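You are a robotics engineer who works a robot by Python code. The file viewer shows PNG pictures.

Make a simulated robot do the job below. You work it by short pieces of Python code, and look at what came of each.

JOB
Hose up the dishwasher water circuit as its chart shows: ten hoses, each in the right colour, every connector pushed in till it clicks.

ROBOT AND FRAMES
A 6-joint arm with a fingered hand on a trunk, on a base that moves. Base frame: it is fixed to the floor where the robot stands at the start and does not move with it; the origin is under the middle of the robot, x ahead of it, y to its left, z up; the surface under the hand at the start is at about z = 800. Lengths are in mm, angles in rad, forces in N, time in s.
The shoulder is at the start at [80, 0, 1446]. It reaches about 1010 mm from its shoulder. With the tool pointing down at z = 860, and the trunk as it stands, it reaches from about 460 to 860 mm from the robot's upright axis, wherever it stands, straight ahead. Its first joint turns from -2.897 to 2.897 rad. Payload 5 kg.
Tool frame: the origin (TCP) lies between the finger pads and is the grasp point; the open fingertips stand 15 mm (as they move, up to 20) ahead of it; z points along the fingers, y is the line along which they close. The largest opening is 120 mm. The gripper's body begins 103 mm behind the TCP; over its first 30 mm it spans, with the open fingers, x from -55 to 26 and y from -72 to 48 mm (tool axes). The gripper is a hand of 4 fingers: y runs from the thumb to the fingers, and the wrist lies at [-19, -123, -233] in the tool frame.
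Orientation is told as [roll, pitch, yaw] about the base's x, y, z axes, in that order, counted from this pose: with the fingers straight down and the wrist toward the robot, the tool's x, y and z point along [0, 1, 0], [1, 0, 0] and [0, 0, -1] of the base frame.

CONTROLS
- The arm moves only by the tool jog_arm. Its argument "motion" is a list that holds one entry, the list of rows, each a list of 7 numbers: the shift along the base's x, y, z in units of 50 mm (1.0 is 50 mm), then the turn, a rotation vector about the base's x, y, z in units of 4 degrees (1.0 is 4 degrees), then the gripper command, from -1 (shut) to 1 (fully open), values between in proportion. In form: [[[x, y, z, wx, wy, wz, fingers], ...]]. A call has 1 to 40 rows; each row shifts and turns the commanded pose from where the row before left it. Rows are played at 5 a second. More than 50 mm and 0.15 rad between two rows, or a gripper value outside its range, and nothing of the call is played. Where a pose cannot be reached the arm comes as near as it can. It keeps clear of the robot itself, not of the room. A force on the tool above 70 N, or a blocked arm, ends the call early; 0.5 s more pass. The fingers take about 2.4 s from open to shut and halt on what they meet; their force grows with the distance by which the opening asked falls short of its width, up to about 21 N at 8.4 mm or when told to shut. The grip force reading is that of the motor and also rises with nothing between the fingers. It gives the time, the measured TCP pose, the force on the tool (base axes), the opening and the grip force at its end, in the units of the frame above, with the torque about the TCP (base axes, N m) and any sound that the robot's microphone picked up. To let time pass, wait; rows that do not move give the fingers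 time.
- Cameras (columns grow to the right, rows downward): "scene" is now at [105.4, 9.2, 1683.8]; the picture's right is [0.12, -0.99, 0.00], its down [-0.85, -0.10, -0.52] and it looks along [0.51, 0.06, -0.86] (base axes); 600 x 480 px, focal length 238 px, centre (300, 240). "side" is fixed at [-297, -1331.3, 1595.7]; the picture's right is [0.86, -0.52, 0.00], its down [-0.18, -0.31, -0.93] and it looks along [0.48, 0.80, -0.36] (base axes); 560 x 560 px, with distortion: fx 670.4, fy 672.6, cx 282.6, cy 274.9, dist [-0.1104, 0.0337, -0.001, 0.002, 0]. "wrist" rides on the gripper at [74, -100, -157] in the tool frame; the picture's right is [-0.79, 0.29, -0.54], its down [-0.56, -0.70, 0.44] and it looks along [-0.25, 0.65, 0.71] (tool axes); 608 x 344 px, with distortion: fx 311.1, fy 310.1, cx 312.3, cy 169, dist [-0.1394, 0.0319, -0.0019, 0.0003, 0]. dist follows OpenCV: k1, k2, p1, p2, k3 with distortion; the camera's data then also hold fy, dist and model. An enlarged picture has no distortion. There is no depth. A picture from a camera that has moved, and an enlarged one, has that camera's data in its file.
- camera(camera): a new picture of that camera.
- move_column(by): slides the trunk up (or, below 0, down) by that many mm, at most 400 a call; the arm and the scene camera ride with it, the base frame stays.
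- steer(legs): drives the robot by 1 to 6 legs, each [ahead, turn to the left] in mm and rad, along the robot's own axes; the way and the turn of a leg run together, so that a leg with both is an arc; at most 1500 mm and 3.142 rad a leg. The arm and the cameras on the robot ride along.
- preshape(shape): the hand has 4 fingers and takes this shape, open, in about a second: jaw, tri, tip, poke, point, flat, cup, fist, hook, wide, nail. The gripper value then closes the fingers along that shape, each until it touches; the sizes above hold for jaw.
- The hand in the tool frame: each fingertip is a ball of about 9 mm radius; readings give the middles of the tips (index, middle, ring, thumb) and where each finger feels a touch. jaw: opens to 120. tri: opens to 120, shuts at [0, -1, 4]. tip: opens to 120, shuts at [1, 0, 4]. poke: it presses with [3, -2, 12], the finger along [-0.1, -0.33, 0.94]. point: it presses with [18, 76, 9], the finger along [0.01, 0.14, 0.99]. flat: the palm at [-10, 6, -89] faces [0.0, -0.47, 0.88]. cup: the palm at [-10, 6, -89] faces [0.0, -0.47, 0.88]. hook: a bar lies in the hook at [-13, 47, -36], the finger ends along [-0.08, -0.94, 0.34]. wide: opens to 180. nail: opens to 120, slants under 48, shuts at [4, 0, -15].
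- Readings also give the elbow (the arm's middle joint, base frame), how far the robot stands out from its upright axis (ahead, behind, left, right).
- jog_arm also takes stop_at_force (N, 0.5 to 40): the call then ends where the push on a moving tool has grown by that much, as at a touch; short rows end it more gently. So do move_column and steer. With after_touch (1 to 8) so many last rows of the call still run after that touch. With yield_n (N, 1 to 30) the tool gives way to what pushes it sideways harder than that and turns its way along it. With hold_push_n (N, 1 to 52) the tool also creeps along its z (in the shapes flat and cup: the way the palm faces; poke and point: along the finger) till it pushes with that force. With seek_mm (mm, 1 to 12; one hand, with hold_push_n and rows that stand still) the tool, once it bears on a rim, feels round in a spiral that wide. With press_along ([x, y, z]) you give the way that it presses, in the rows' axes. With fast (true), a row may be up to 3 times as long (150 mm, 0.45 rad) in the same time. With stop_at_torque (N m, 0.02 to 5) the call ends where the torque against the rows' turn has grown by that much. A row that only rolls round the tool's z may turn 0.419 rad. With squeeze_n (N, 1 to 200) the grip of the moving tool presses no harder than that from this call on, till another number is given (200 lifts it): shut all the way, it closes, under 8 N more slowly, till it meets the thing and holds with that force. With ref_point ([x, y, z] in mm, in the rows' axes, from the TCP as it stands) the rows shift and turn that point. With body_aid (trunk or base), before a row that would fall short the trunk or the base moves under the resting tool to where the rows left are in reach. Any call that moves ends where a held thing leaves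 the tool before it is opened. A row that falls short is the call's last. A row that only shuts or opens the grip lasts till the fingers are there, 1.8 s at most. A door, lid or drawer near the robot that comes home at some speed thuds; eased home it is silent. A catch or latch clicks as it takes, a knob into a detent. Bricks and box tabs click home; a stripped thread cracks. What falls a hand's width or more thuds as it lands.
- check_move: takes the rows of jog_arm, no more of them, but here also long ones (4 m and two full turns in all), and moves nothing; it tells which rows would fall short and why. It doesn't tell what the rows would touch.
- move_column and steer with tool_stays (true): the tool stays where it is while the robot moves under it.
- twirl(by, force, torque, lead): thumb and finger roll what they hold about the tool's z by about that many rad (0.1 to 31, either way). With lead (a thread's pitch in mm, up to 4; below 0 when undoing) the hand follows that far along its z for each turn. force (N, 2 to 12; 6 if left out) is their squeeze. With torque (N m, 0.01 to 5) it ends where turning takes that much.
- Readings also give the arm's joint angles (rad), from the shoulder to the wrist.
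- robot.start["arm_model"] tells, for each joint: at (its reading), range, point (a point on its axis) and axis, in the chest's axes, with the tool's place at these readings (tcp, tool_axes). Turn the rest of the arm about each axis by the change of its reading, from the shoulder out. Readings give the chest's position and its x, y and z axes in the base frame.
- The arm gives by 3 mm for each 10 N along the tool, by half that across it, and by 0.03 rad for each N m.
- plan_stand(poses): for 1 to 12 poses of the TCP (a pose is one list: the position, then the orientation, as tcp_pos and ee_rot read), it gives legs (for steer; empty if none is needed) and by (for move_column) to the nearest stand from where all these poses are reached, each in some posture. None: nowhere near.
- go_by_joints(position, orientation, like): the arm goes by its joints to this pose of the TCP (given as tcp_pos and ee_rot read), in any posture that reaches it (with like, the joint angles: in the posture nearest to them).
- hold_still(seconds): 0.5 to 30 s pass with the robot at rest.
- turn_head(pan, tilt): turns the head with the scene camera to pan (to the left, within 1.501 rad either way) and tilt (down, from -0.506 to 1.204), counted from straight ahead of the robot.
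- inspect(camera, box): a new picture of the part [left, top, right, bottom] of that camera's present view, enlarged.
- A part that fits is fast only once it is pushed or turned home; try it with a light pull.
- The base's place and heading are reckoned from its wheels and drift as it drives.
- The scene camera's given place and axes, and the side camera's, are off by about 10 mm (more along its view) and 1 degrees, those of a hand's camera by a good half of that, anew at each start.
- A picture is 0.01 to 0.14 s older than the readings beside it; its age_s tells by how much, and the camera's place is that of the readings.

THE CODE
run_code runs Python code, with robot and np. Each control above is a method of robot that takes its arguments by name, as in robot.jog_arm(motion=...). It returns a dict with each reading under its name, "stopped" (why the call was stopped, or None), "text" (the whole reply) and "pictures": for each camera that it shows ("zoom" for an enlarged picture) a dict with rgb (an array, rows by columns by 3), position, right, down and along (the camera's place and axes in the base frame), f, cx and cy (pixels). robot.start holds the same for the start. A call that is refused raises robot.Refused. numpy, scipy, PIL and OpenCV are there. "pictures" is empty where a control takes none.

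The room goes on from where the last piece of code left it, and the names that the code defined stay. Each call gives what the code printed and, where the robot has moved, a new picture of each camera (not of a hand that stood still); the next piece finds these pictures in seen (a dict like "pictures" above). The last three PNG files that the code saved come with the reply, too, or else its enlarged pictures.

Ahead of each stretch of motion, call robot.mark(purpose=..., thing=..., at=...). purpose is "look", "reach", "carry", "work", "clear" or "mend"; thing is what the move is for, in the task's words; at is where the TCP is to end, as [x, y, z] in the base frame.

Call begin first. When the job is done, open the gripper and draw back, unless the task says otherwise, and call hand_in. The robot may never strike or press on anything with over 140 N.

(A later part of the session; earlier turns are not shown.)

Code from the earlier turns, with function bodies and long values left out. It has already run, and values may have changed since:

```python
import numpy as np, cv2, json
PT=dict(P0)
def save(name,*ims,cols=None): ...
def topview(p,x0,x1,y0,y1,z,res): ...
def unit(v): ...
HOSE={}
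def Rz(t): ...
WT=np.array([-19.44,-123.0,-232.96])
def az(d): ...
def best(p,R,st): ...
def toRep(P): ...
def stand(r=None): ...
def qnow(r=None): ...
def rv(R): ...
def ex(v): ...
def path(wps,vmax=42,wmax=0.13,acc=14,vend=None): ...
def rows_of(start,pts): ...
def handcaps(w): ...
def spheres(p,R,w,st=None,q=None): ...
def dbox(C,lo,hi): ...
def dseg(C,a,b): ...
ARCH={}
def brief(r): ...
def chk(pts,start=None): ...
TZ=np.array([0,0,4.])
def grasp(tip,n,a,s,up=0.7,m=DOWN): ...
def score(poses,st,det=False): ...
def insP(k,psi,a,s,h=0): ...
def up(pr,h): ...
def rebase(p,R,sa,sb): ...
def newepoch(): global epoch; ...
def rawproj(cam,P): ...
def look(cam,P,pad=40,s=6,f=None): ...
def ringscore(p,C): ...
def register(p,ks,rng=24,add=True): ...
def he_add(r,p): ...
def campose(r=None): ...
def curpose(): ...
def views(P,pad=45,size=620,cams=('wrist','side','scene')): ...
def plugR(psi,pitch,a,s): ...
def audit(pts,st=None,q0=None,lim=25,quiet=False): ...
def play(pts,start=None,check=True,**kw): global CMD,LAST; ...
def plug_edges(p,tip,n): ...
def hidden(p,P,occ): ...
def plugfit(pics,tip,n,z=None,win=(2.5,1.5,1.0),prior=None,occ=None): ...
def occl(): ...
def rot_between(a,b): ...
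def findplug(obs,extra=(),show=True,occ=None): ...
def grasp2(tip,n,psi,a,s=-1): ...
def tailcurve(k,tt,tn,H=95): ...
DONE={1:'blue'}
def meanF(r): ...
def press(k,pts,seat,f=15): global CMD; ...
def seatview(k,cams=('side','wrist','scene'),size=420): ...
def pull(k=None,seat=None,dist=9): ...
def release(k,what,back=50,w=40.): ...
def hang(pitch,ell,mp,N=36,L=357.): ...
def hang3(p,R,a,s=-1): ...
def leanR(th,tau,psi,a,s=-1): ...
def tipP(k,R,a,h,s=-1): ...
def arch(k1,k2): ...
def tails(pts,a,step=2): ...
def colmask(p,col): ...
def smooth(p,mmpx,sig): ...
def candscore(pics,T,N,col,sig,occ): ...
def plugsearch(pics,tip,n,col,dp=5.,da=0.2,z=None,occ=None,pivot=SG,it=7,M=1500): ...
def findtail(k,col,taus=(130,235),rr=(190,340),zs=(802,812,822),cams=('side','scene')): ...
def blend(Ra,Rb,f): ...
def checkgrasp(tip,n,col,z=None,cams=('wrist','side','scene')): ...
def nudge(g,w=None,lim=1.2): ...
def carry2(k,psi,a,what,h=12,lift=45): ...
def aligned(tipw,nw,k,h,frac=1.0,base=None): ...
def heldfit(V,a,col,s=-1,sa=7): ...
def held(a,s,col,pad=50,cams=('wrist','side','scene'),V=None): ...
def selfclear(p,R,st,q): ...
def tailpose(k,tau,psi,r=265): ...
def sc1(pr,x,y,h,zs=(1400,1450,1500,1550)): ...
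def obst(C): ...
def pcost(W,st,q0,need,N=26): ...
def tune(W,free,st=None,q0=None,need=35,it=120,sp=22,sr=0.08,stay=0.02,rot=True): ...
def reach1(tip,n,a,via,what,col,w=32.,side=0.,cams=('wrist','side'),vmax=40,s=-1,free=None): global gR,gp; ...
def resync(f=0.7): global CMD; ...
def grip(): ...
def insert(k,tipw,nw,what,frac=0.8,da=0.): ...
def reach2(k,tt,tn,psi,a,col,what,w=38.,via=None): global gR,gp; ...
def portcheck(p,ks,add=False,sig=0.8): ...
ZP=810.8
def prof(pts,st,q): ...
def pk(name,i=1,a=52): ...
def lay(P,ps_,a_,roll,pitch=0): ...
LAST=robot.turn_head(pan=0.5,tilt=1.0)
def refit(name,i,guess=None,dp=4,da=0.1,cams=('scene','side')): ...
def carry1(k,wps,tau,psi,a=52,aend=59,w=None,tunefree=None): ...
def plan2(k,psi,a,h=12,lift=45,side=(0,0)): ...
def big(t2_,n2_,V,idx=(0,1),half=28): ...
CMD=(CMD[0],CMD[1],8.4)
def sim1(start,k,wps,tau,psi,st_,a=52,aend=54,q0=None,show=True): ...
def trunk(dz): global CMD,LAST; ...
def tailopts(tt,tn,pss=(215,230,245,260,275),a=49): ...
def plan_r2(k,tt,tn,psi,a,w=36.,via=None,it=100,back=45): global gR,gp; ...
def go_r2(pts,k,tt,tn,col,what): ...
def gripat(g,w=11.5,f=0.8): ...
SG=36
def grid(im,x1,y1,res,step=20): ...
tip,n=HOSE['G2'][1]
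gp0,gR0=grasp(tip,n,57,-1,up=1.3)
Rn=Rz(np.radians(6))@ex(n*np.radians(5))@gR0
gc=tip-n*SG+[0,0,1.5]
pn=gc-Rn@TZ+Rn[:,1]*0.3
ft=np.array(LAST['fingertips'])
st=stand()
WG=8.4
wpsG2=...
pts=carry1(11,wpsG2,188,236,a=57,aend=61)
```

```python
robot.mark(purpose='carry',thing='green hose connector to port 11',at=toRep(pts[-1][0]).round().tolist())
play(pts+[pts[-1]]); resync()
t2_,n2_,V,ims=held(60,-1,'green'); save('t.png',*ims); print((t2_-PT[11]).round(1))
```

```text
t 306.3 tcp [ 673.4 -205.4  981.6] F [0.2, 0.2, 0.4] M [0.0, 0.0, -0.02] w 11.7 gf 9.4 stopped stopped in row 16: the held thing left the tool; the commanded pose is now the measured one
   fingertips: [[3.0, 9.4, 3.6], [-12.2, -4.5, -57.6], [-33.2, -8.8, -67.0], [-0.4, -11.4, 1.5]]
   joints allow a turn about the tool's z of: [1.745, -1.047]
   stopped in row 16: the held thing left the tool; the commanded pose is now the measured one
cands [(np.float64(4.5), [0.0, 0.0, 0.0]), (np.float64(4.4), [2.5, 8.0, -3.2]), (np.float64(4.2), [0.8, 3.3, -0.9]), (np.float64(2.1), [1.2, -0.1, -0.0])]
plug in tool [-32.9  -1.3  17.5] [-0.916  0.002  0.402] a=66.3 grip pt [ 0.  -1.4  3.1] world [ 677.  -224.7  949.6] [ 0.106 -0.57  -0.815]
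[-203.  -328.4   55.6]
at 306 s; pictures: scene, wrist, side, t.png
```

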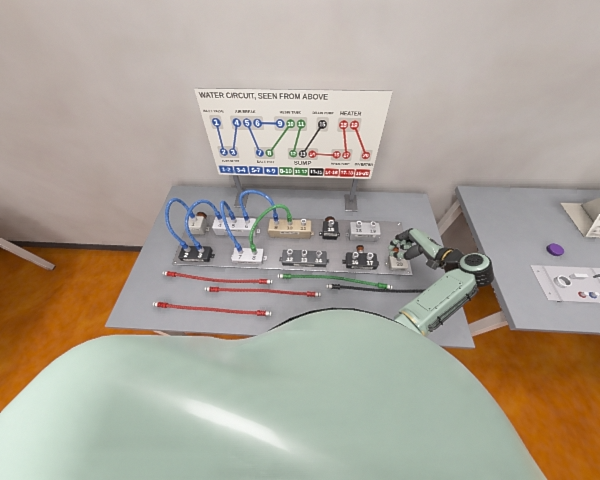

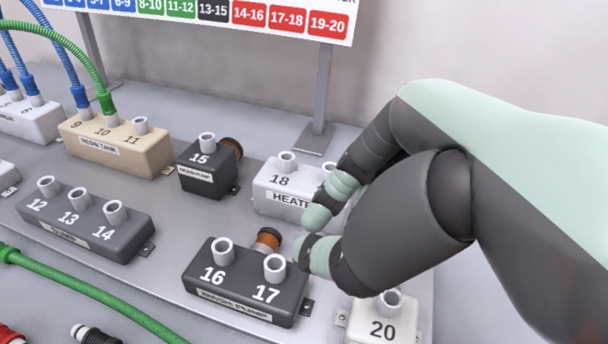

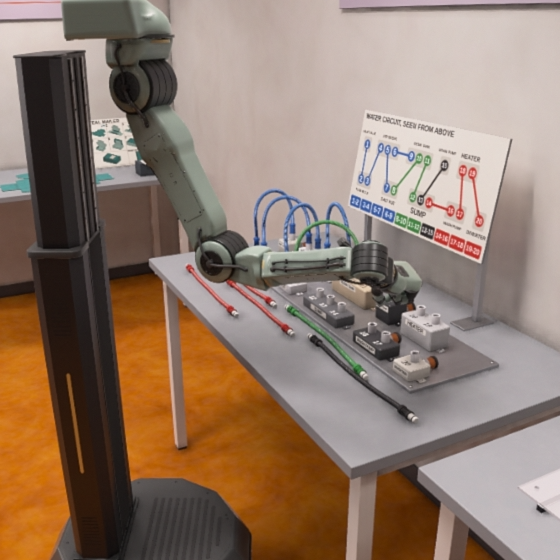

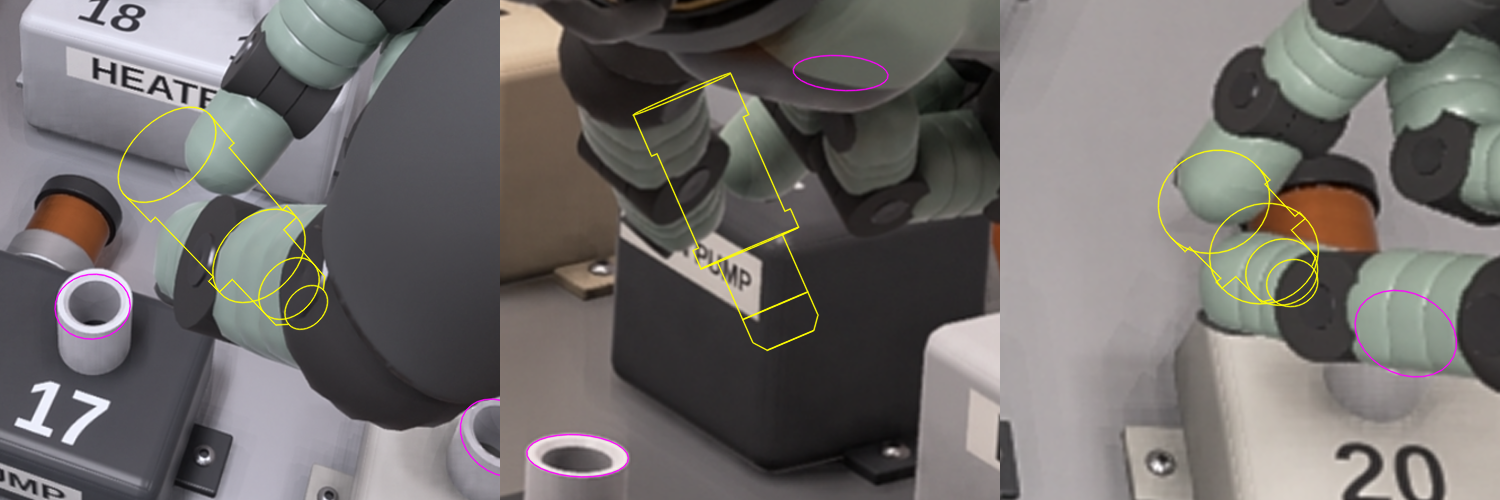

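```python
G=np.array([[430,-480,800],[430,400,800],[800,-480,800],[800,400,800]],float)
ps=look('scene',G,10,s=5); pd=look('side',G,10,s=4)
save('t.png',topview(ps,450,780,-500,400,810,.7),topview(pd,450,780,-500,400,810,.7),cols=1)
```

```text
at 306 s; pictures: t.png
```

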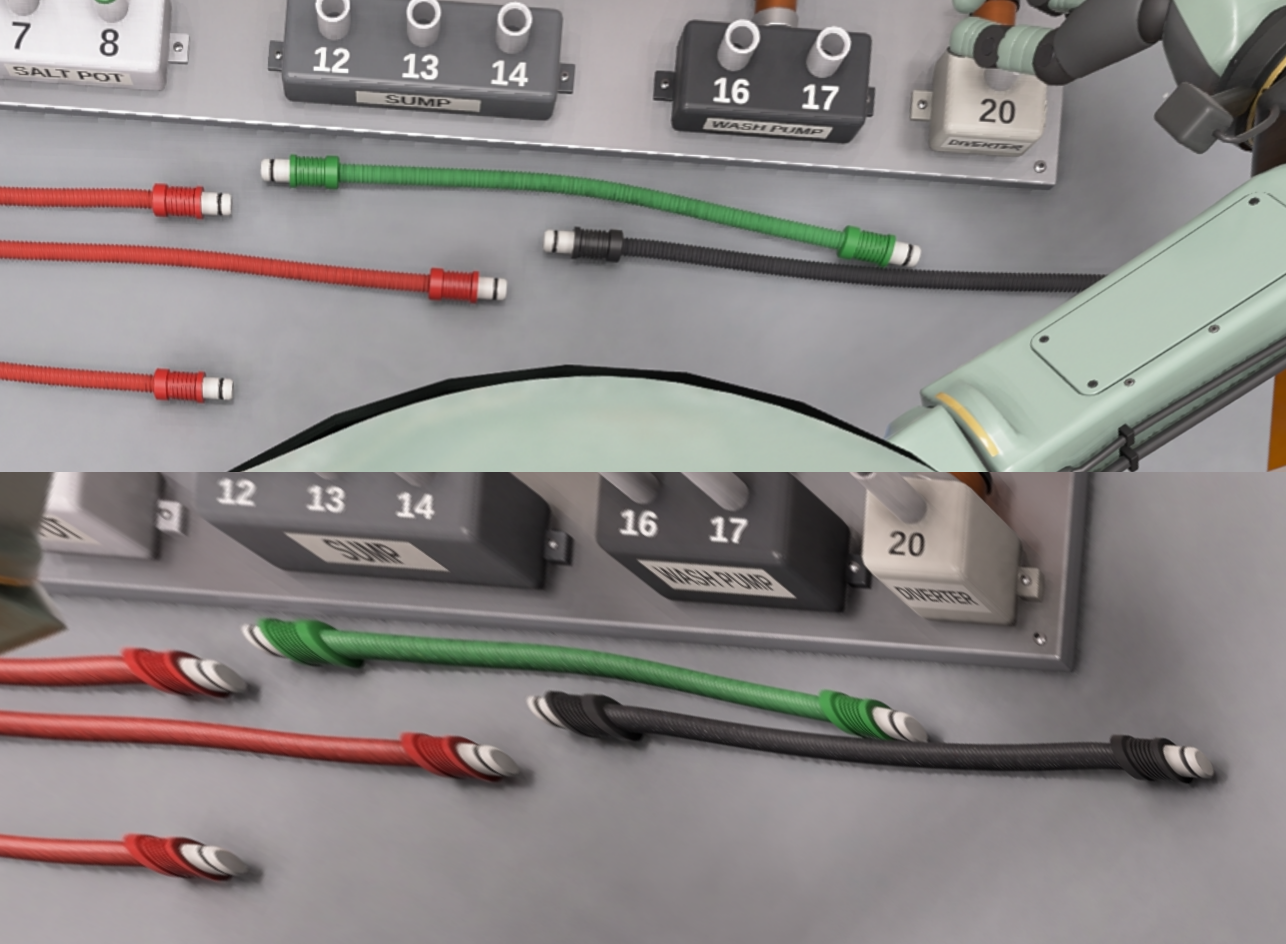

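```python
SG=36
ims=refit('G2',1,guess=(np.array([601,-244,ZP]),az(260)),dp=4,da=.1); save('t.png',*ims)
tip,n=HOSE['G2'][1]; gp,gR=grasp(tip,n,52,-1,up=1.0); gp=gp+gR[:,1]*0.7
CMD=(*curpose(),11.)
s0=np.array([586,-276,817.]); s1=np.array([538,-272,817.])
W=[CMD,(np.array([625,-255,905.]),blend(CMD[1],gR,.65),30.),(s0+[0,0,32],gR,30.),(s0,gR,30.)]
ptsA=path(W,vmax=34,vend=4); ptsB=path([W[-1],(s1,gR,30.)],vmax=10,acc=6,vend=5)
ptsC=path([(s1,gR,30.),(s1+[6,3,30],gR,30.),((s1+gp)/2+[0,0,42],gR,30.),(gp+[-2,0,30],gR,30.)],vmax=24,acc=10,vend=8)
audit(ptsA+ptsB+ptsC+[(gp,gR,30.)],lim=40)
```

```text
G2 1 [ 599.6 -241.7  810.8] az 258.1 moved [-1.4  2.3  0. ]
rows 31 min margin 0.39 at 0 max dq 0.11 q end [-0.04 -0.12  1.66 -0.47 -0.75 -0.3 ]
{'table': (2.0, 'thumb', 30), 'board': (15.6, 'index', 30), 'blk16': (6.9, 'index', 30), 'blk20': (23.8, 'index', 15), 'ports': (37.4, 'index', 30)}
at 306 s; pictures: t.png
```

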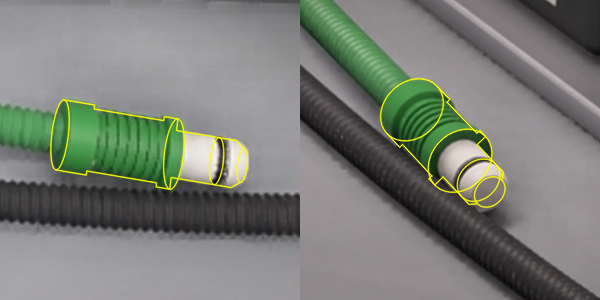

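```python
robot.mark(purpose='mend',thing='black hose lying against the green connector',at=toRep(s1).round().tolist())
play(ptsA+ptsB)
robot.mark(purpose='mend',thing='second green hose',at=toRep(gp).round().tolist())
play(ptsC); resync()
t_,n_,g=checkgrasp(tip,n,'green',z=ZP,cams=('wrist','side'))
```

```text
t 311.1 tcp [ 539.  -272.1  815.4] F [0.4, -0.9, -0.1] M [-0.01, -0.02, -0.01] w 29.9 gf 0.0 stopped None
   fingertips: [[1.0, 24.0, 4.4], [-10.7, -3.9, -55.2], [-33.1, -9.2, -66.0], [-0.2, -25.3, 2.7]]
   joints allow a turn about the tool's z of: [0.175, -2.793]
   err [ 0.6  0.5 -2.1] [ 0.002  0.002 -0.001]
t 313.1 tcp [ 606.  -204.3  842.2] F [-0.2, 0.4, -0.7] M [0.02, 0.01, 0.0] w 29.7 gf 0.0 stopped None
   fingertips: [[1.0, 24.0, 4.4], [-10.7, -3.9, -55.2], [-33.1, -9.2, -66.0], [-0.2, -25.3, 2.7]]
   joints allow a turn about the tool's z of: [2.793, -2.967]
   err [-0.2  0.1 -3.2] [ 0.001  0.003 -0.001]
moved [ 0.3  0.8 -0.5] [-0.  0. -0.] grip point in tool [18.4  1.8 25.5]
at 313 s; pictures: scene, wrist, side, t.png
```

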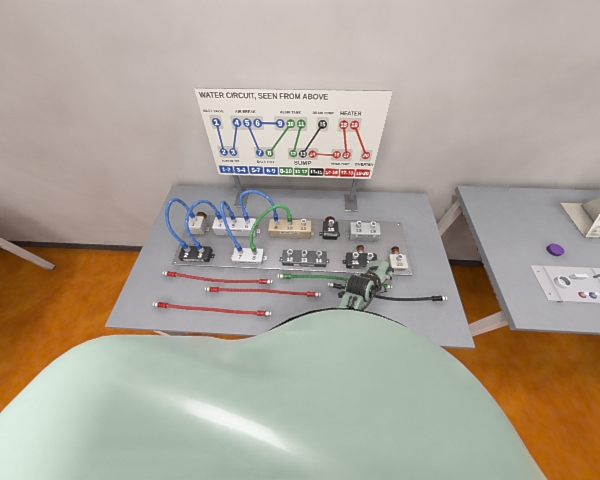

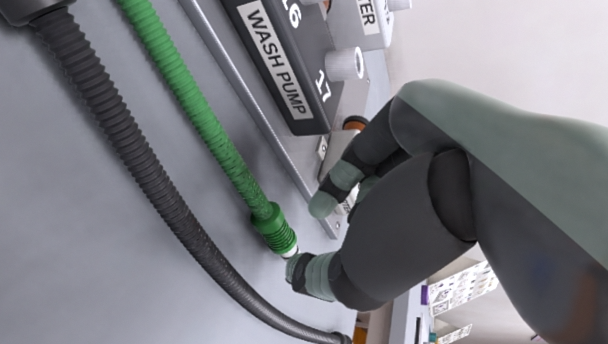

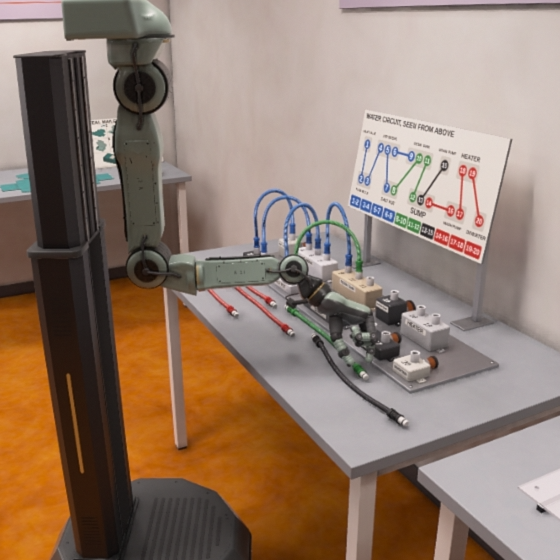

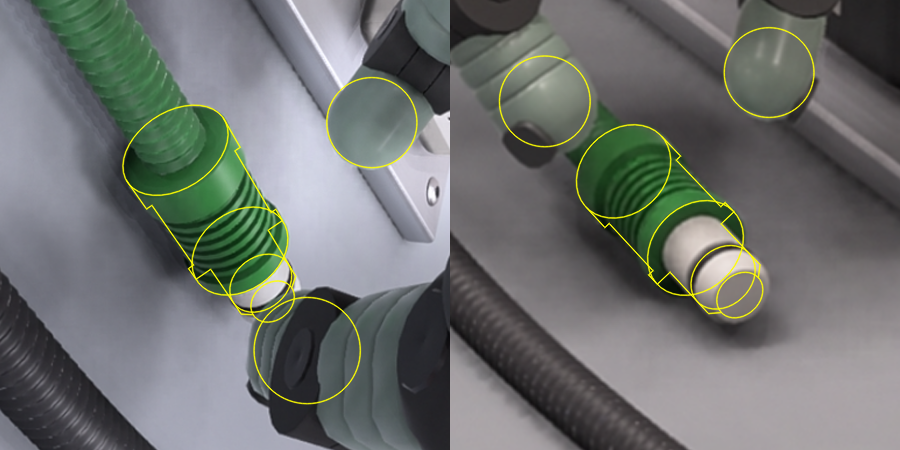

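```python
gp,gR=grasp(t_,n_,52,-1,up=0.8); gp=gp+gR[:,1]*0.7
pts=path([CMD,(gp,gR,30.)],vmax=12,acc=8,vend=3); play(pts+[pts[-1]]); resync()
t_,n_,g=checkgrasp(t_,n_,'green',z=ZP,cams=('wrist','side'))
wpsG2=[((608,-200,860),16,80,255),((650,-175,940),45,92,238),((730,-130,1002),66,112,228),((800,-40,1028),74,150,230),((852,62,1005),80,180,234)]
pts=sim1((gp,gR,8.4),11,wpsG2,187,236,stand(),a=52,aend=55)
print([ (float(x[0]),x[2][4]) for x in prof(pts,stand(),qnow())[::3]])
```

```text
t 314.4 tcp [ 608.3 -205.1  816.4] F [0.6, 0.5, 0.5] M [-0.01, -0.03, -0.01] w 29.7 gf 0.1 stopped None
   fingertips: [[1.0, 24.0, 4.4], [-10.7, -3.9, -55.2], [-33.1, -9.2, -66.0], [-0.2, -25.3, 2.7]]
   touch: [[3.8, 26.1, 14.9], -, -, -]
   joints allow a turn about the tool's z of: [2.618, -3.316]
   err [ 0.  -1.4  1.1] [-0.001  0.001  0.002]
moved [-0.5 -0.6  0.5] [-0.01  0.    0.  ] grip point in tool [ 1.5 -1.   4.8]
rows 32 min margin 0.67 at 7 max dq 0.16 q end [-0.29  0.14  1.45  0.83 -0.6   0.24]
{'table': (6.0, 'thumb', 0), 'board': (22.6, 'index', 0), 'blk16': (10.8, 'index', 0), 'blk20': (44.6, 'curl', 0), 'ports': (39.3, 'index', 0), '8-10': (39.4, 'thumb', 31)}
0 [ 608. -203.  819.] tail [647. -23. 470.] board 36
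3 [ 608. -200.  858.] tail [645.   3. 533.] board 32
6 [ 616. -194.  891.] tail [647.  28. 592.] board 28
9 [ 635. -183.  921.] tail [650.  53. 646.] board 22
12 [ 663. -168.  954.] tail [647.  79. 706.] board 23
15 [ 707. -145.  989.] tail [648. 104. 769.] board 25
18 [ 760.  -98. 1017.] tail [609. 113. 820.] board 69
21 [ 803.  -35. 1028.] tail [577.  94. 842.] blk12 104
24 [ 838.   33. 1016.] tail [581.  81. 841.] blk12 96
27 [865.  84. 981.] tail [604.  59. 813.] blk12 61
30 [873.  99. 949.] tail [613.  69. 787.] blk12 42
31 [874. 100. 946.] tail [614.  71. 784.] blk12 40
[(0.89, -0.76), (0.73, -0.91), (0.67, -0.98), (0.67, -0.99), (0.69, -0.98), (0.72, -0.92), (0.76, -0.84), (0.8, -0.77), (0.86, -0.72), (1.0, -0.64), (1.1, -0.6)]
at 314 s; pictures: scene, wrist, side, t.png
```

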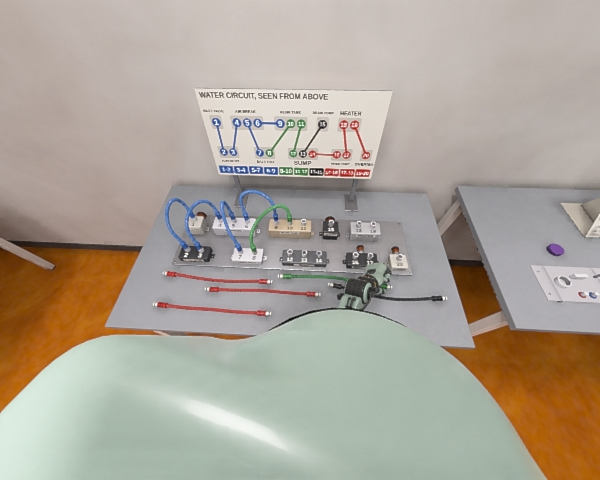

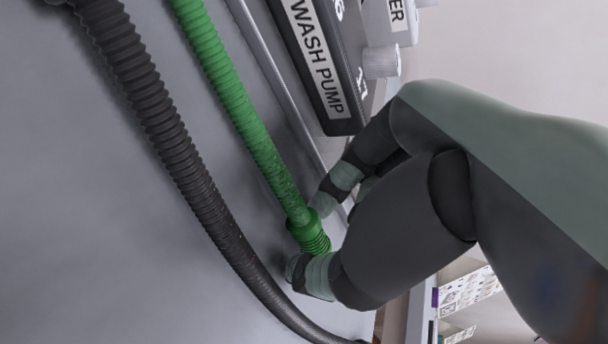

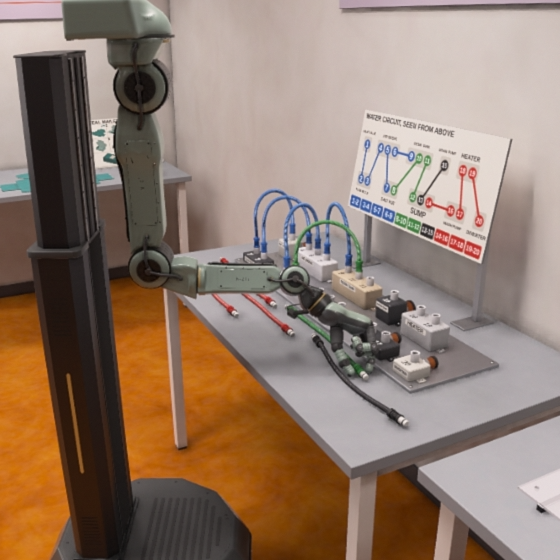

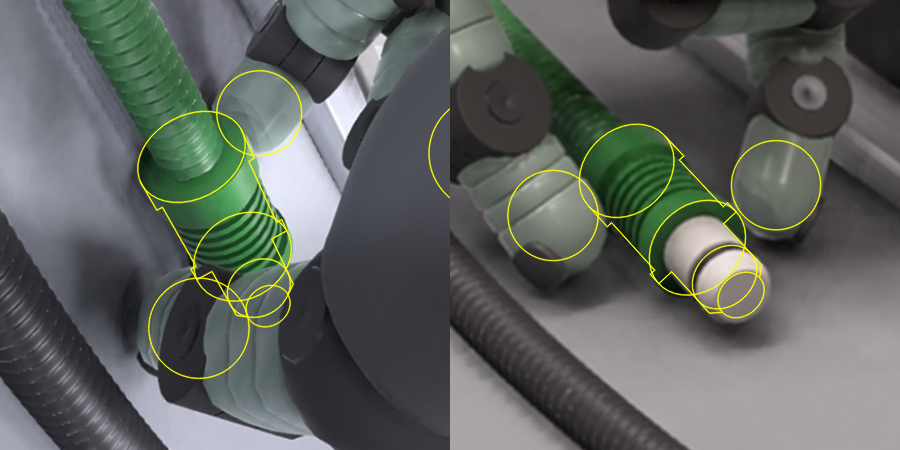

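```python
WG=11.5
Rn=ex(n_*np.radians(2))@CMD[1]
play([(CMD[0]+[0,0,-1.5],Rn,WG)]*2,check=False); ft=np.array(LAST['fingertips']); print('shear',(ft[0]-ft[3]).round(1))
```

```text
t 315.3 tcp [ 610.4 -203.   815.5] F [-0.2, -0.2, 4.6] M [-0.06, -0.04, -0.02] w 14.2 gf 12.0 stopped None
   fingertips: [[1.5, 17.5, 5.8], [-10.7, -3.9, -55.2], [-33.1, -9.2, -66.0], [-0.7, -18.4, 4.0]]
   touch: [[3.7, 18.3, 12.5], -, -, [0.8, -14.7, 8.8]]
   joints allow a turn about the tool's z of: [2.618, -3.142]
   err [2.2 1.1 1.1] [ 0.004 -0.003  0.   ]
shear [ 2.2 35.9  1.8]
at 315 s; pictures: scene, wrist, side
```

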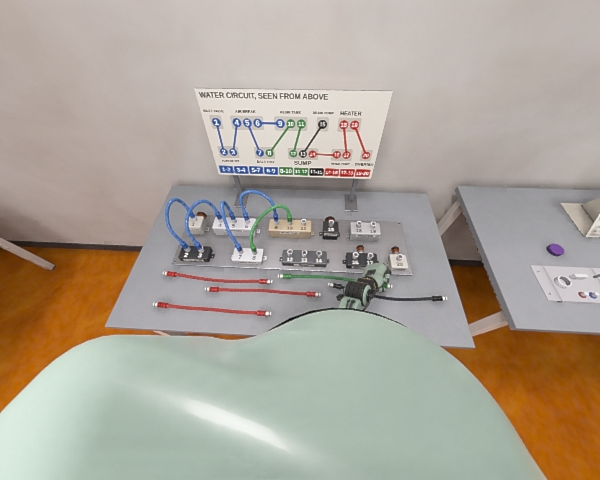

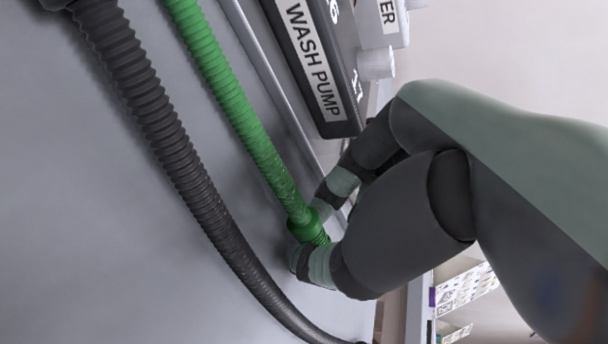

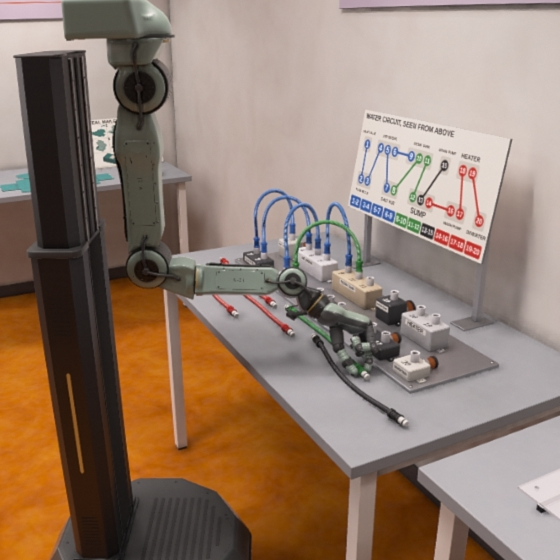

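```python
WG=8.4
pts=carry1(11,wpsG2,187,236,a=52,aend=55)
robot.mark(purpose='carry',thing='green hose connector to port 11',at=toRep(pts[-1][0]).round().tolist())
play(pts+[pts[-1]]); resync()
t2_,n2_,V,ims=held(56,-1,'green'); save('t.png',*ims); print((t2_-PT[11]).round(1))
```

```text
rows 32 min margin 0.66 at 7 max dq 0.16 q end [-0.29  0.14  1.45  0.83 -0.6   0.24]
{'table': (4.9, 'thumb', 0), 'board': (22.9, 'index', 0), 'blk16': (11.8, 'index', 0), 'blk20': (45.5, 'curl', 0), 'ports': (39.9, 'thumb', 31), '8-10': (39.4, 'thumb', 31)}
0 [ 608. -204.  819.] tail [647. -23. 469.] board 35
3 [ 608. -200.  858.] tail [645.   3. 534.] board 32
6 [ 616. -193.  892.] tail [647.  29. 594.] board 27
9 [ 635. -183.  921.] tail [650.  54. 647.] board 22
12 [ 664. -168.  955.] tail [647.  79. 707.] board 23
15 [ 708. -145.  989.] tail [648. 104. 770.] board 25
18 [ 760.  -98. 1017.] tail [608. 113. 820.] board 70
21 [ 803.  -35. 1028.] tail [577.  94. 842.] blk12 104
24 [ 838.   34. 1016.] tail [581.  81. 841.] blk12 96
27 [865.  84. 981.] tail [604.  59. 813.] blk12 61
30 [873.  99. 949.] tail [613.  69. 787.] blk12 42
31 [874. 100. 946.] tail [614.  71. 784.] blk12 40
t 322.1 tcp [874.4 101.8 945.4] F [0.2, 0.0, -1.0] M [-0.01, -0.02, 0.04] w 14.5 gf 7.0 stopped None
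   fingertips: [[1.7, 16.0, 5.0], [-10.7, -3.2, -70.2], [-33.8, -4.7, -77.9], [0.3, -17.5, 3.2]]
   touch: [[1.0, 10.4, 5.0], -, -, [-1.0, -10.0, 4.7]]
   joints allow a turn about the tool's z of: [2.793, 0.0]
   err [ 0.5  1.1 -0.1] [ 0.001  0.    -0.002]
cands [(np.float64(41.3), [0.0, 0.0, 0.0]), (np.float64(40.7), [-5.7, -1.3, 1.0]), (np.float64(38.1), [-1.9, 3.4, -0.2]), (np.float64(28.3), [-1.9, 6.1, -1.2])]
plug in tool [-33.1   3.1  19.1] [-0.924  0.057  0.377] a=67.8 grip pt [0.1 1.  5.5] world [879.4  97.6 907.9] [ 0.024 -0.202 -0.979]
[-0.7 -6.1 13.9]
at 323 s; pictures: scene, wrist, side, t.png
```

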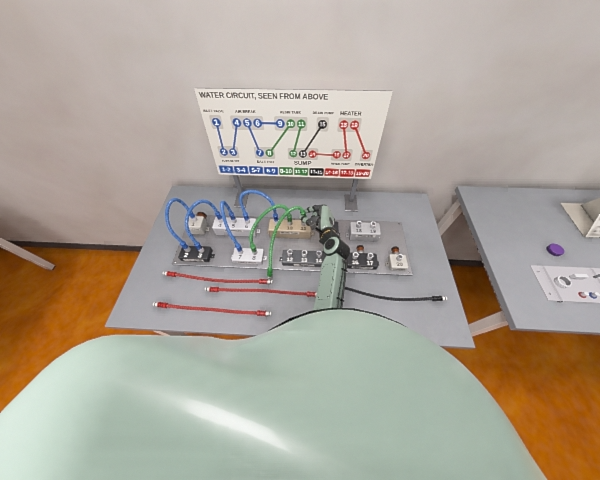

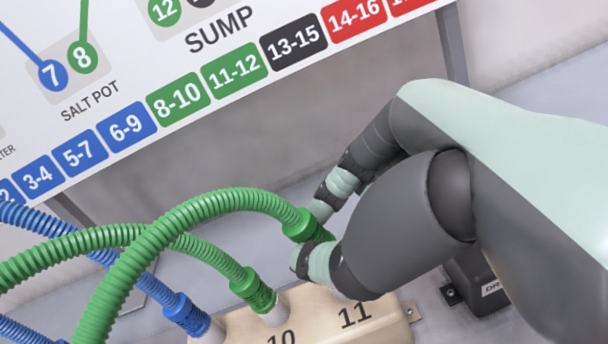

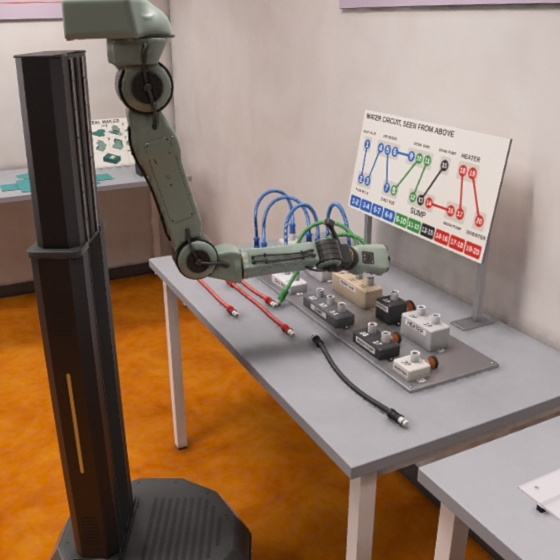

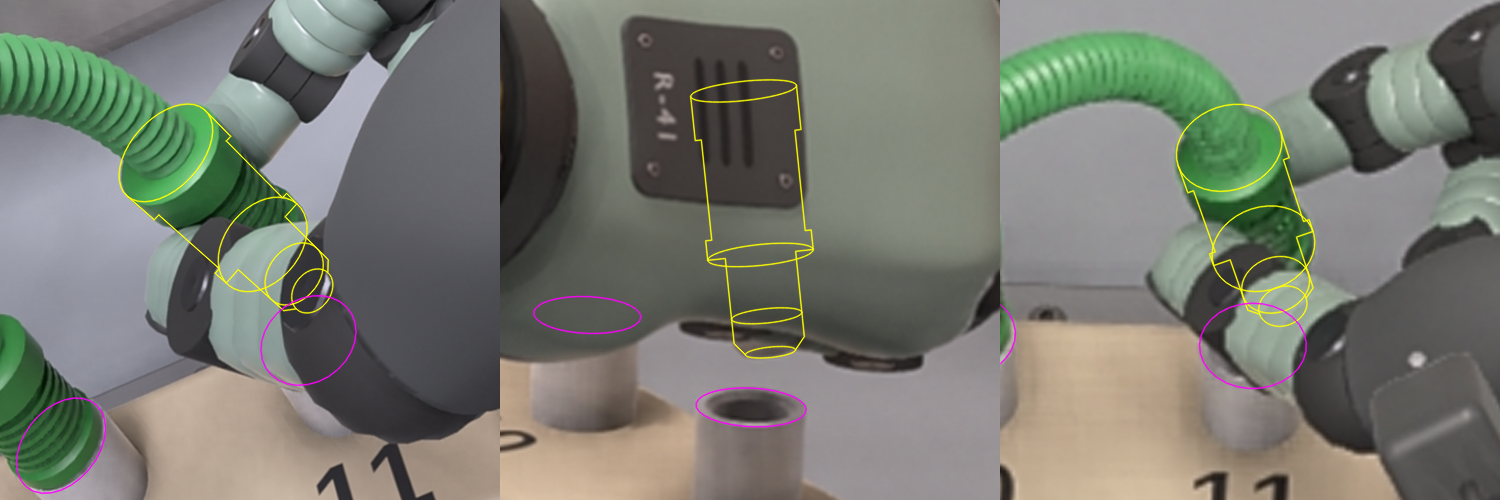

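```python
big(t2_,n2_,V,idx=(0,1,2))
```

```text
at 323 s; pictures: t.png
```

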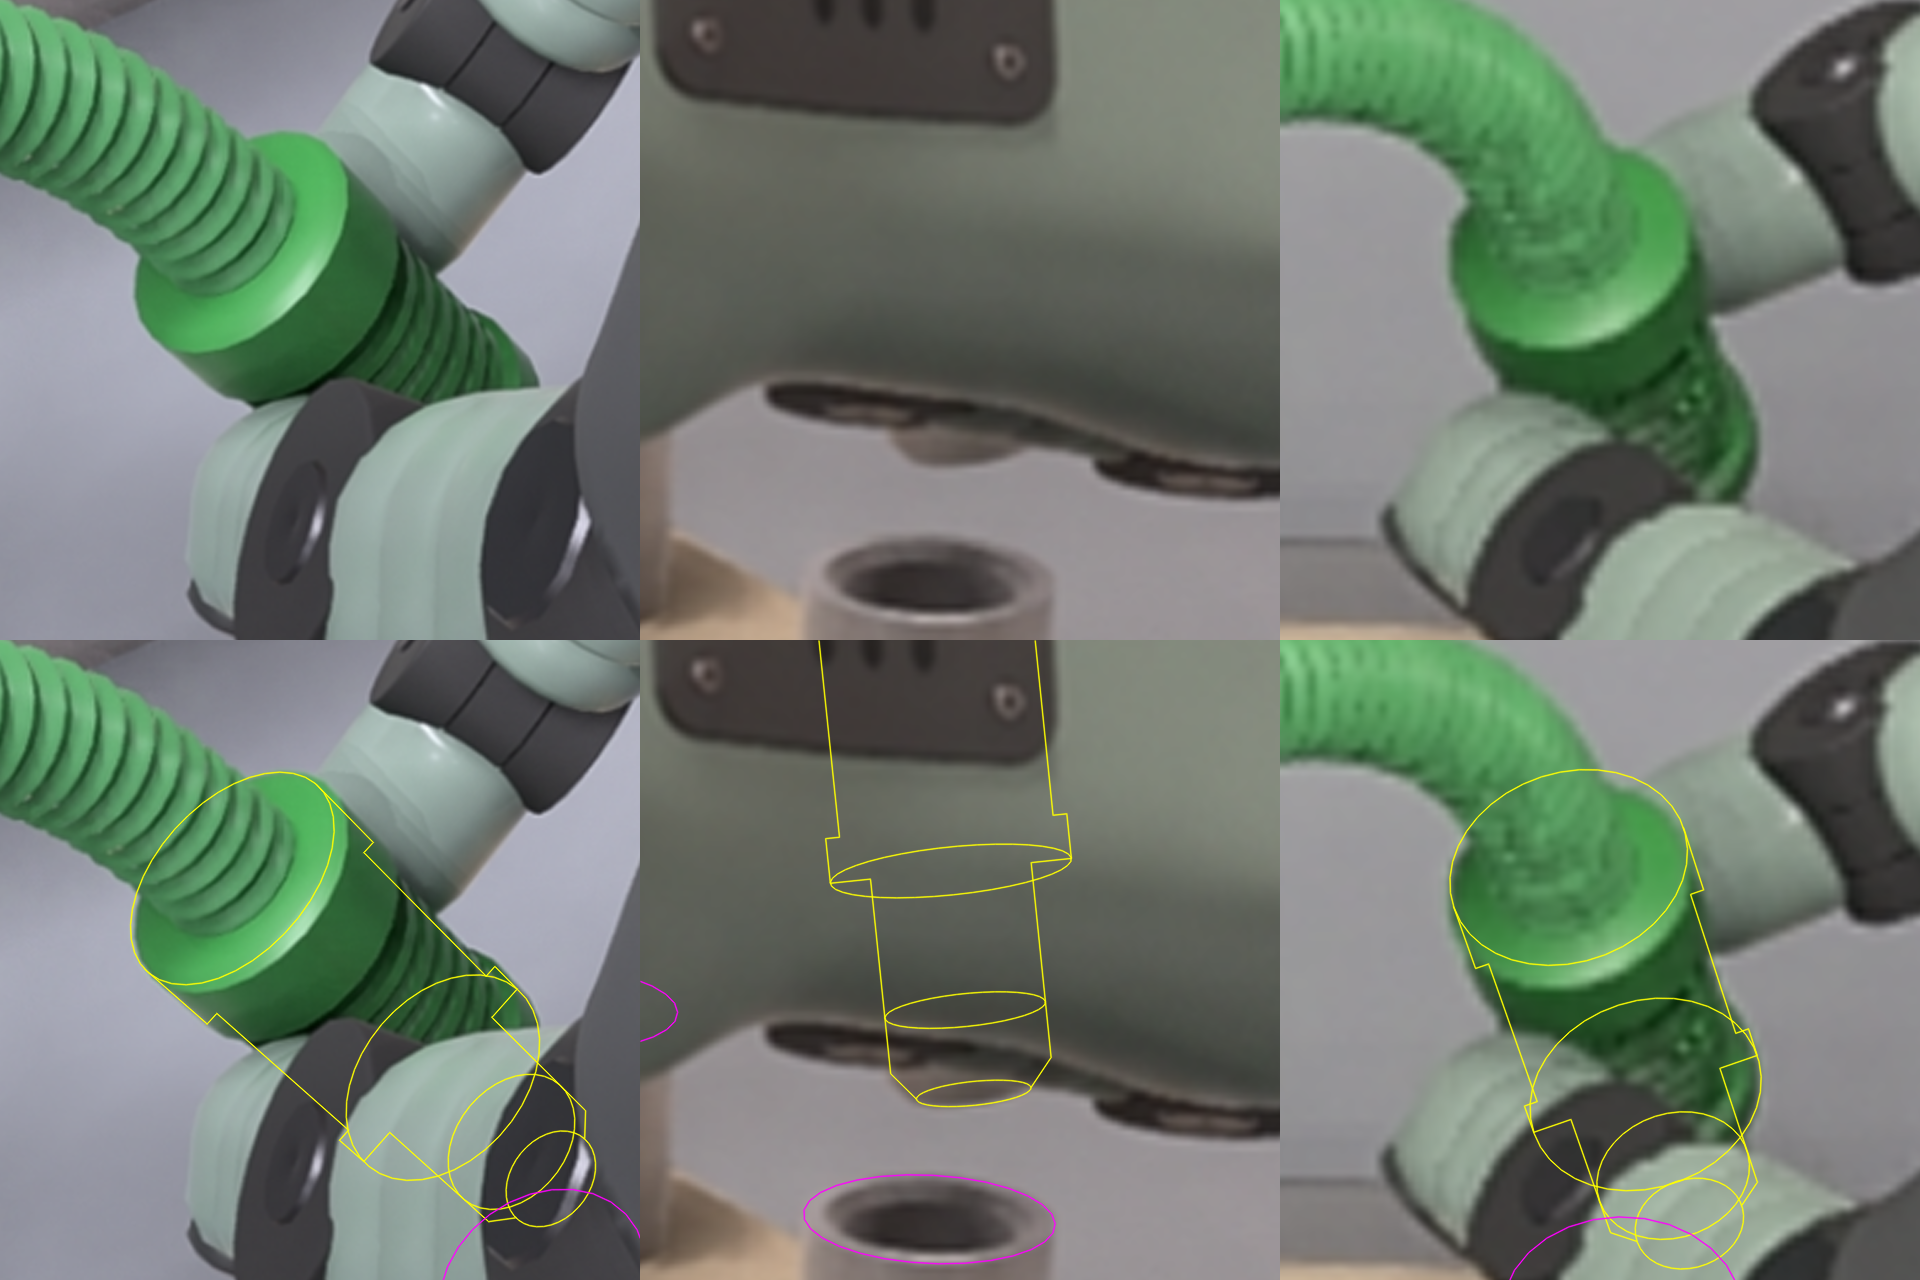

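```python
ok=insert(11,t2_+[0,0.7,0],unit(np.array([0.06,-0.2,-0.977])),'green hose',frac=0.7,da=6); print(ok)
```

```text
rows 9 min margin 0.97 at 8 max dq 0.13 q end [-0.29  0.18  1.33  0.83 -0.62  0.29]
{'ports': (2.3, 'index', 8)}
t 325.0 tcp [876.6 101.6 923.6] F [0.6, 0.5, 2.2] M [-0.02, 0.0, 0.04] w 16.3 gf 11.4 stopped None
   fingertips: [[1.7, 16.0, 5.0], [-10.7, -3.2, -70.2], [-33.8, -4.7, -77.9], [-0.6, -17.5, 2.7]]
   touch: [[1.3, 8.7, 4.0], -, -, [1.0, -9.8, 2.7]]
   joints allow a turn about the tool's z of: [2.269, 0.0]
   err [-0.2 -0.1  1.1] [ 0.004 -0.002 -0.003]
t 328.3 tcp [877.5 100.3 910.7] F [1.8, -0.8, 2.5] M [0.08, -0.04, 0.02] w 14.2 gf 21.4 stopped stopped in row 14: the force on the tool changed by as much as was asked; the commanded pose now lies on the row's line, as far along as the tool got
   fingertips: [[1.9, 16.3, 5.4], [-10.7, -3.2, -70.2], [-32.9, -5.2, -76.8], [0.5, -16.9, 3.2]]
   touch: [[1.2, 9.6, 3.4], -, -, [0.8, -10.6, 2.9]]
   joints allow a turn about the tool's z of: [2.269, 0.0]
   heard: snap
   stopped in row 14: the force on the tool changed by as much as was asked; the commanded pose now lies on the row's line, as far along as the tool got
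t 330.0 tcp [877.6 102.1 911.6] F [0.2, -1.5, -5.1] M [0.0, -0.06, 0.01] w 13.8 gf 20.9 stopped stopped in row 6: the force on the tool changed by as much as was asked; the commanded pose now lies on the row's line, as far along as the tool got
   fingertips: [[1.9, 16.3, 5.4], [-10.7, -3.2, -70.2], [-32.9, -5.2, -76.8], [-0.5, -17.4, 3.3]]
   touch: [[1.3, 10.3, 5.2], -, -, [0.2, -10.6, 3.2]]
   joints allow a turn about the tool's z of: [2.269, -1.047]
   stopped in row 6: the force on the tool changed by as much as was asked; the commanded pose now lies on the row's line, as far along as the tool got
pull holds rise 0.6
True
at 330 s; pictures: scene, wrist, side
```

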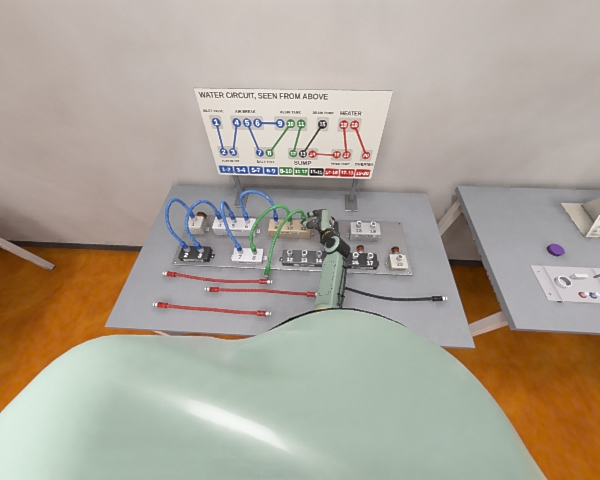

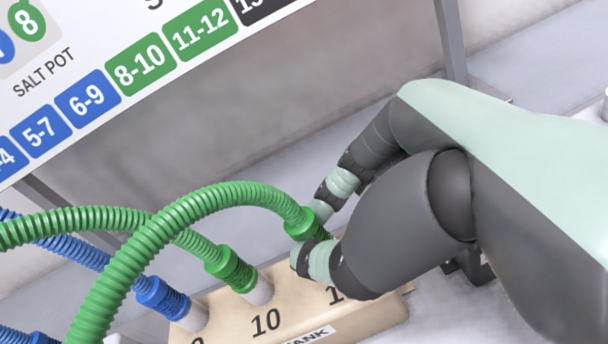

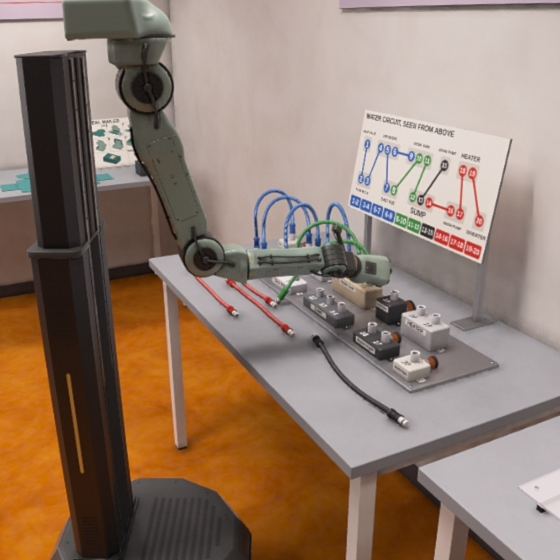

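```python
DONE[11]='green'; release(11,'green hose')
tt,tn,V,ims=findtail(11,'green',taus=(130,175)); save('t.png',*ims)
st=stand(); SG=37; A2_=49
tailopts(tt,tn,(175,185,195,205,215,230,245))
```

```text
t 332.1 tcp [877.5 101.8 913.4] F [0.0, -1.1, 0.1] M [-0.03, -0.01, -0.01] w 40.6 gf 0.1 stopped None
   mean force: [0.2, -0.16, -1.57]
   fingertips: [[0.1, 28.7, 5.0], [-11.2, -5.2, -56.1], [-33.9, -8.4, -66.3], [-0.3, -31.5, 2.6]]
   joints allow a turn about the tool's z of: [2.269, 0.0]
   err [-0.7 -1.   2.1] [-0.    -0.001  0.001]
scores [69, 40, 37] tip [657.6 268.3 803. ] az 152 pitch 57 tau 143 r 277
175 0.23 {'table': (19, 'index'), 'board': (21, 'index'), 'blk7': (23, 'thumb'), 'blk12': (35, 'index')}
185 0.37 {'table': (17, 'index'), 'board': (17, 'index'), 'blk7': (27, 'thumb'), 'blk12': (29, 'index')}
195 0.52 {'table': (15, 'index'), 'board': (13, 'index'), 'blk7': (31, 'thumb'), 'blk12': (23, 'index')}
205 0.6 {'table': (13, 'index'), 'board': (9, 'index'), 'blk12': (15, 'index')}
215 0.53 {'table': (12, 'index'), 'board': (6, 'index'), 'blk12': (7, 'index')}
230 0.47 {'table': (10, 'index'), 'board': (3, 'index'), 'blk12': (-6, 'index'), 'ports': (29, 'index')}
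245 0.6 {'table': (3, 'curl'), 'board': (1, 'curl'), 'blk7': (30, 'index'), 'blk12': (-10, 'index'), 'ports': (12, 'index')}
at 332 s; pictures: scene, wrist, side, t.png
```

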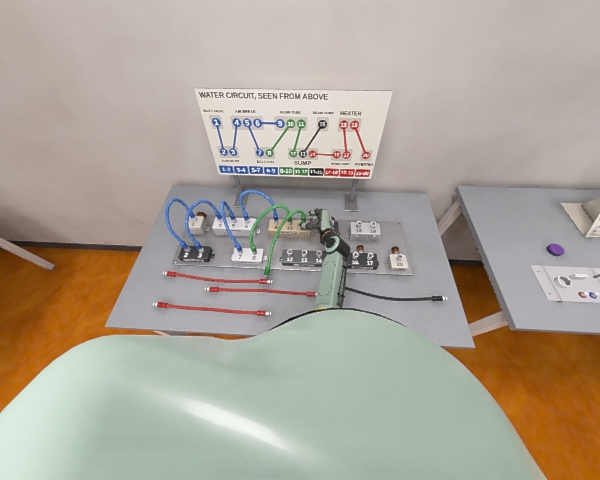

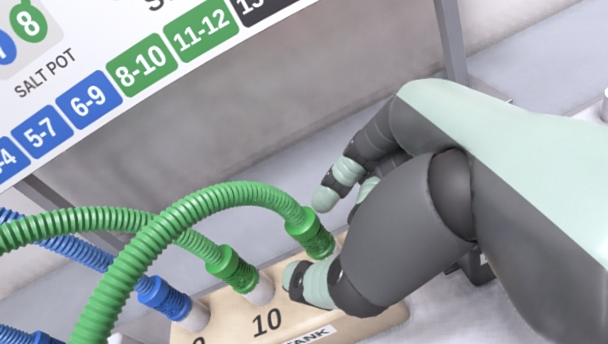

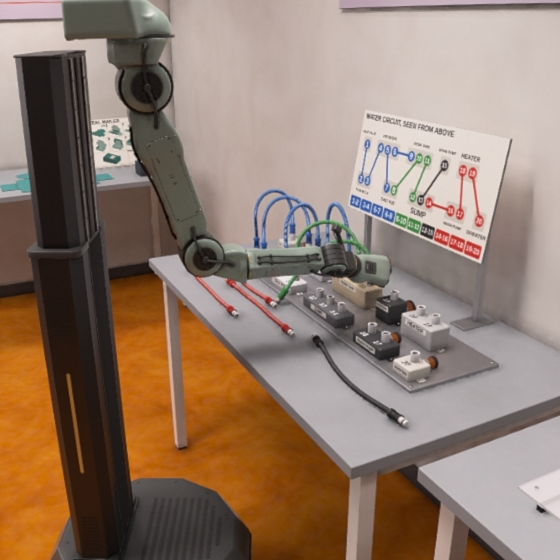

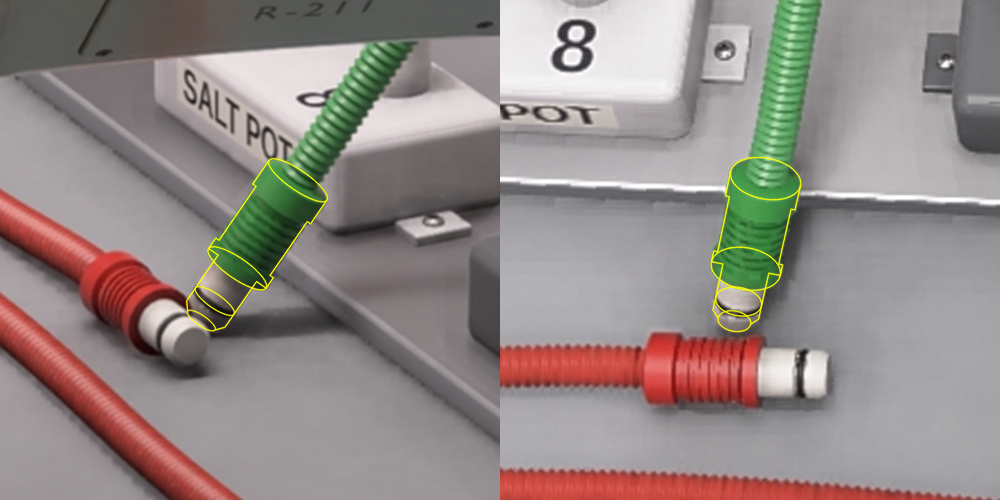

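```python
ARCH['R1']=np.array([[637,238,814],[641,292,814],[643,400,808],[662,530,808],[683,645,814],[688,700,814]],float)
ARCH['R2']=np.array([[578,45,814],[582,99,814],[600,270,808],[609,455,814],[613,507,814]],float)
ARCH['R3']=np.array([[507,237,814],[511,291,814],[538,647,814],[542,700,814]],float)
tailopts(tt,tn,(185,195,205))
pts=plan_r2(11,tt,tn,192,A2_)
```

```text
185 0.37 {'table': (17, 'index'), 'board': (17, 'index'), 'blk7': (27, 'thumb'), 'blk12': (29, 'index'), 'R1': (25, 'index')}
195 0.52 {'table': (15, 'index'), 'board': (13, 'index'), 'blk7': (31, 'thumb'), 'blk12': (23, 'index'), 'R1': (26, 'thumb')}
205 0.6 {'table': (13, 'index'), 'board': (9, 'index'), 'blk12': (15, 'index'), 'R1': (25, 'thumb')}
tune 12 -> 12 [[-13.0, -4.0, 2.0]]
rows 18 min margin 0.37 at 12 max dq 0.20 q end [-1.03  0.    1.72 -0.41 -1.53  2.12]
{'table': (14.6, 'index', 17), 'board': (13.9, 'index', 17), 'blk7': (30.7, 'thumb', 17), 'blk9': (34.1, 'index', 0), 'blk12': (24.9, 'index', 17), 'blk15': (27.9, 'curl', 0), 'ports': (19.2, 'index', 0), '8-10': (40.1, 'thumb', 0), 'R1': (25.2, 'index', 15), 'R2': (33.9, 'curl', 17), 'cur': (12.4, 'thumb', 0)}
[[878.0, 102.0, 912.0], [860.0, 75.0, 948.0], [710.0, 126.0, 952.0], [658.0, 240.0, 876.0], [673.0, 257.0, 837.0]]
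hose gap [12, 14, 26, 39, 61, 63, 66, 63, 54, 46, 38, 33, 28, 21, 15, 14, 14, 14]
at 332 s; pictures: none, as the robot has not moved
```

```python
WG=11.5
t_,n_,g=go_r2(pts,11,tt,tn,'green','green hose')
```

```text
t 336.2 tcp [670.9 258.  839.1] F [0.2, 0.2, -0.1] M [-0.01, 0.02, 0.01] w 36.1 gf 0.1 stopped None
   fingertips: [[0.5, 26.8, 5.0], [-12.5, -5.3, -55.1], [-33.9, -8.4, -66.3], [0.0, -28.5, 4.1]]
   joints allow a turn about the tool's z of: [1.222, -1.396]
   err [-0.6  0.   1.6] [ 0.001 -0.007  0.004]
moved [-0.2 -0.1  0.8] [-0.03  0.02  0.03] grip point in tool [1.8 1.1 5.7]
at 336 s; pictures: scene, wrist, side, t.png
```

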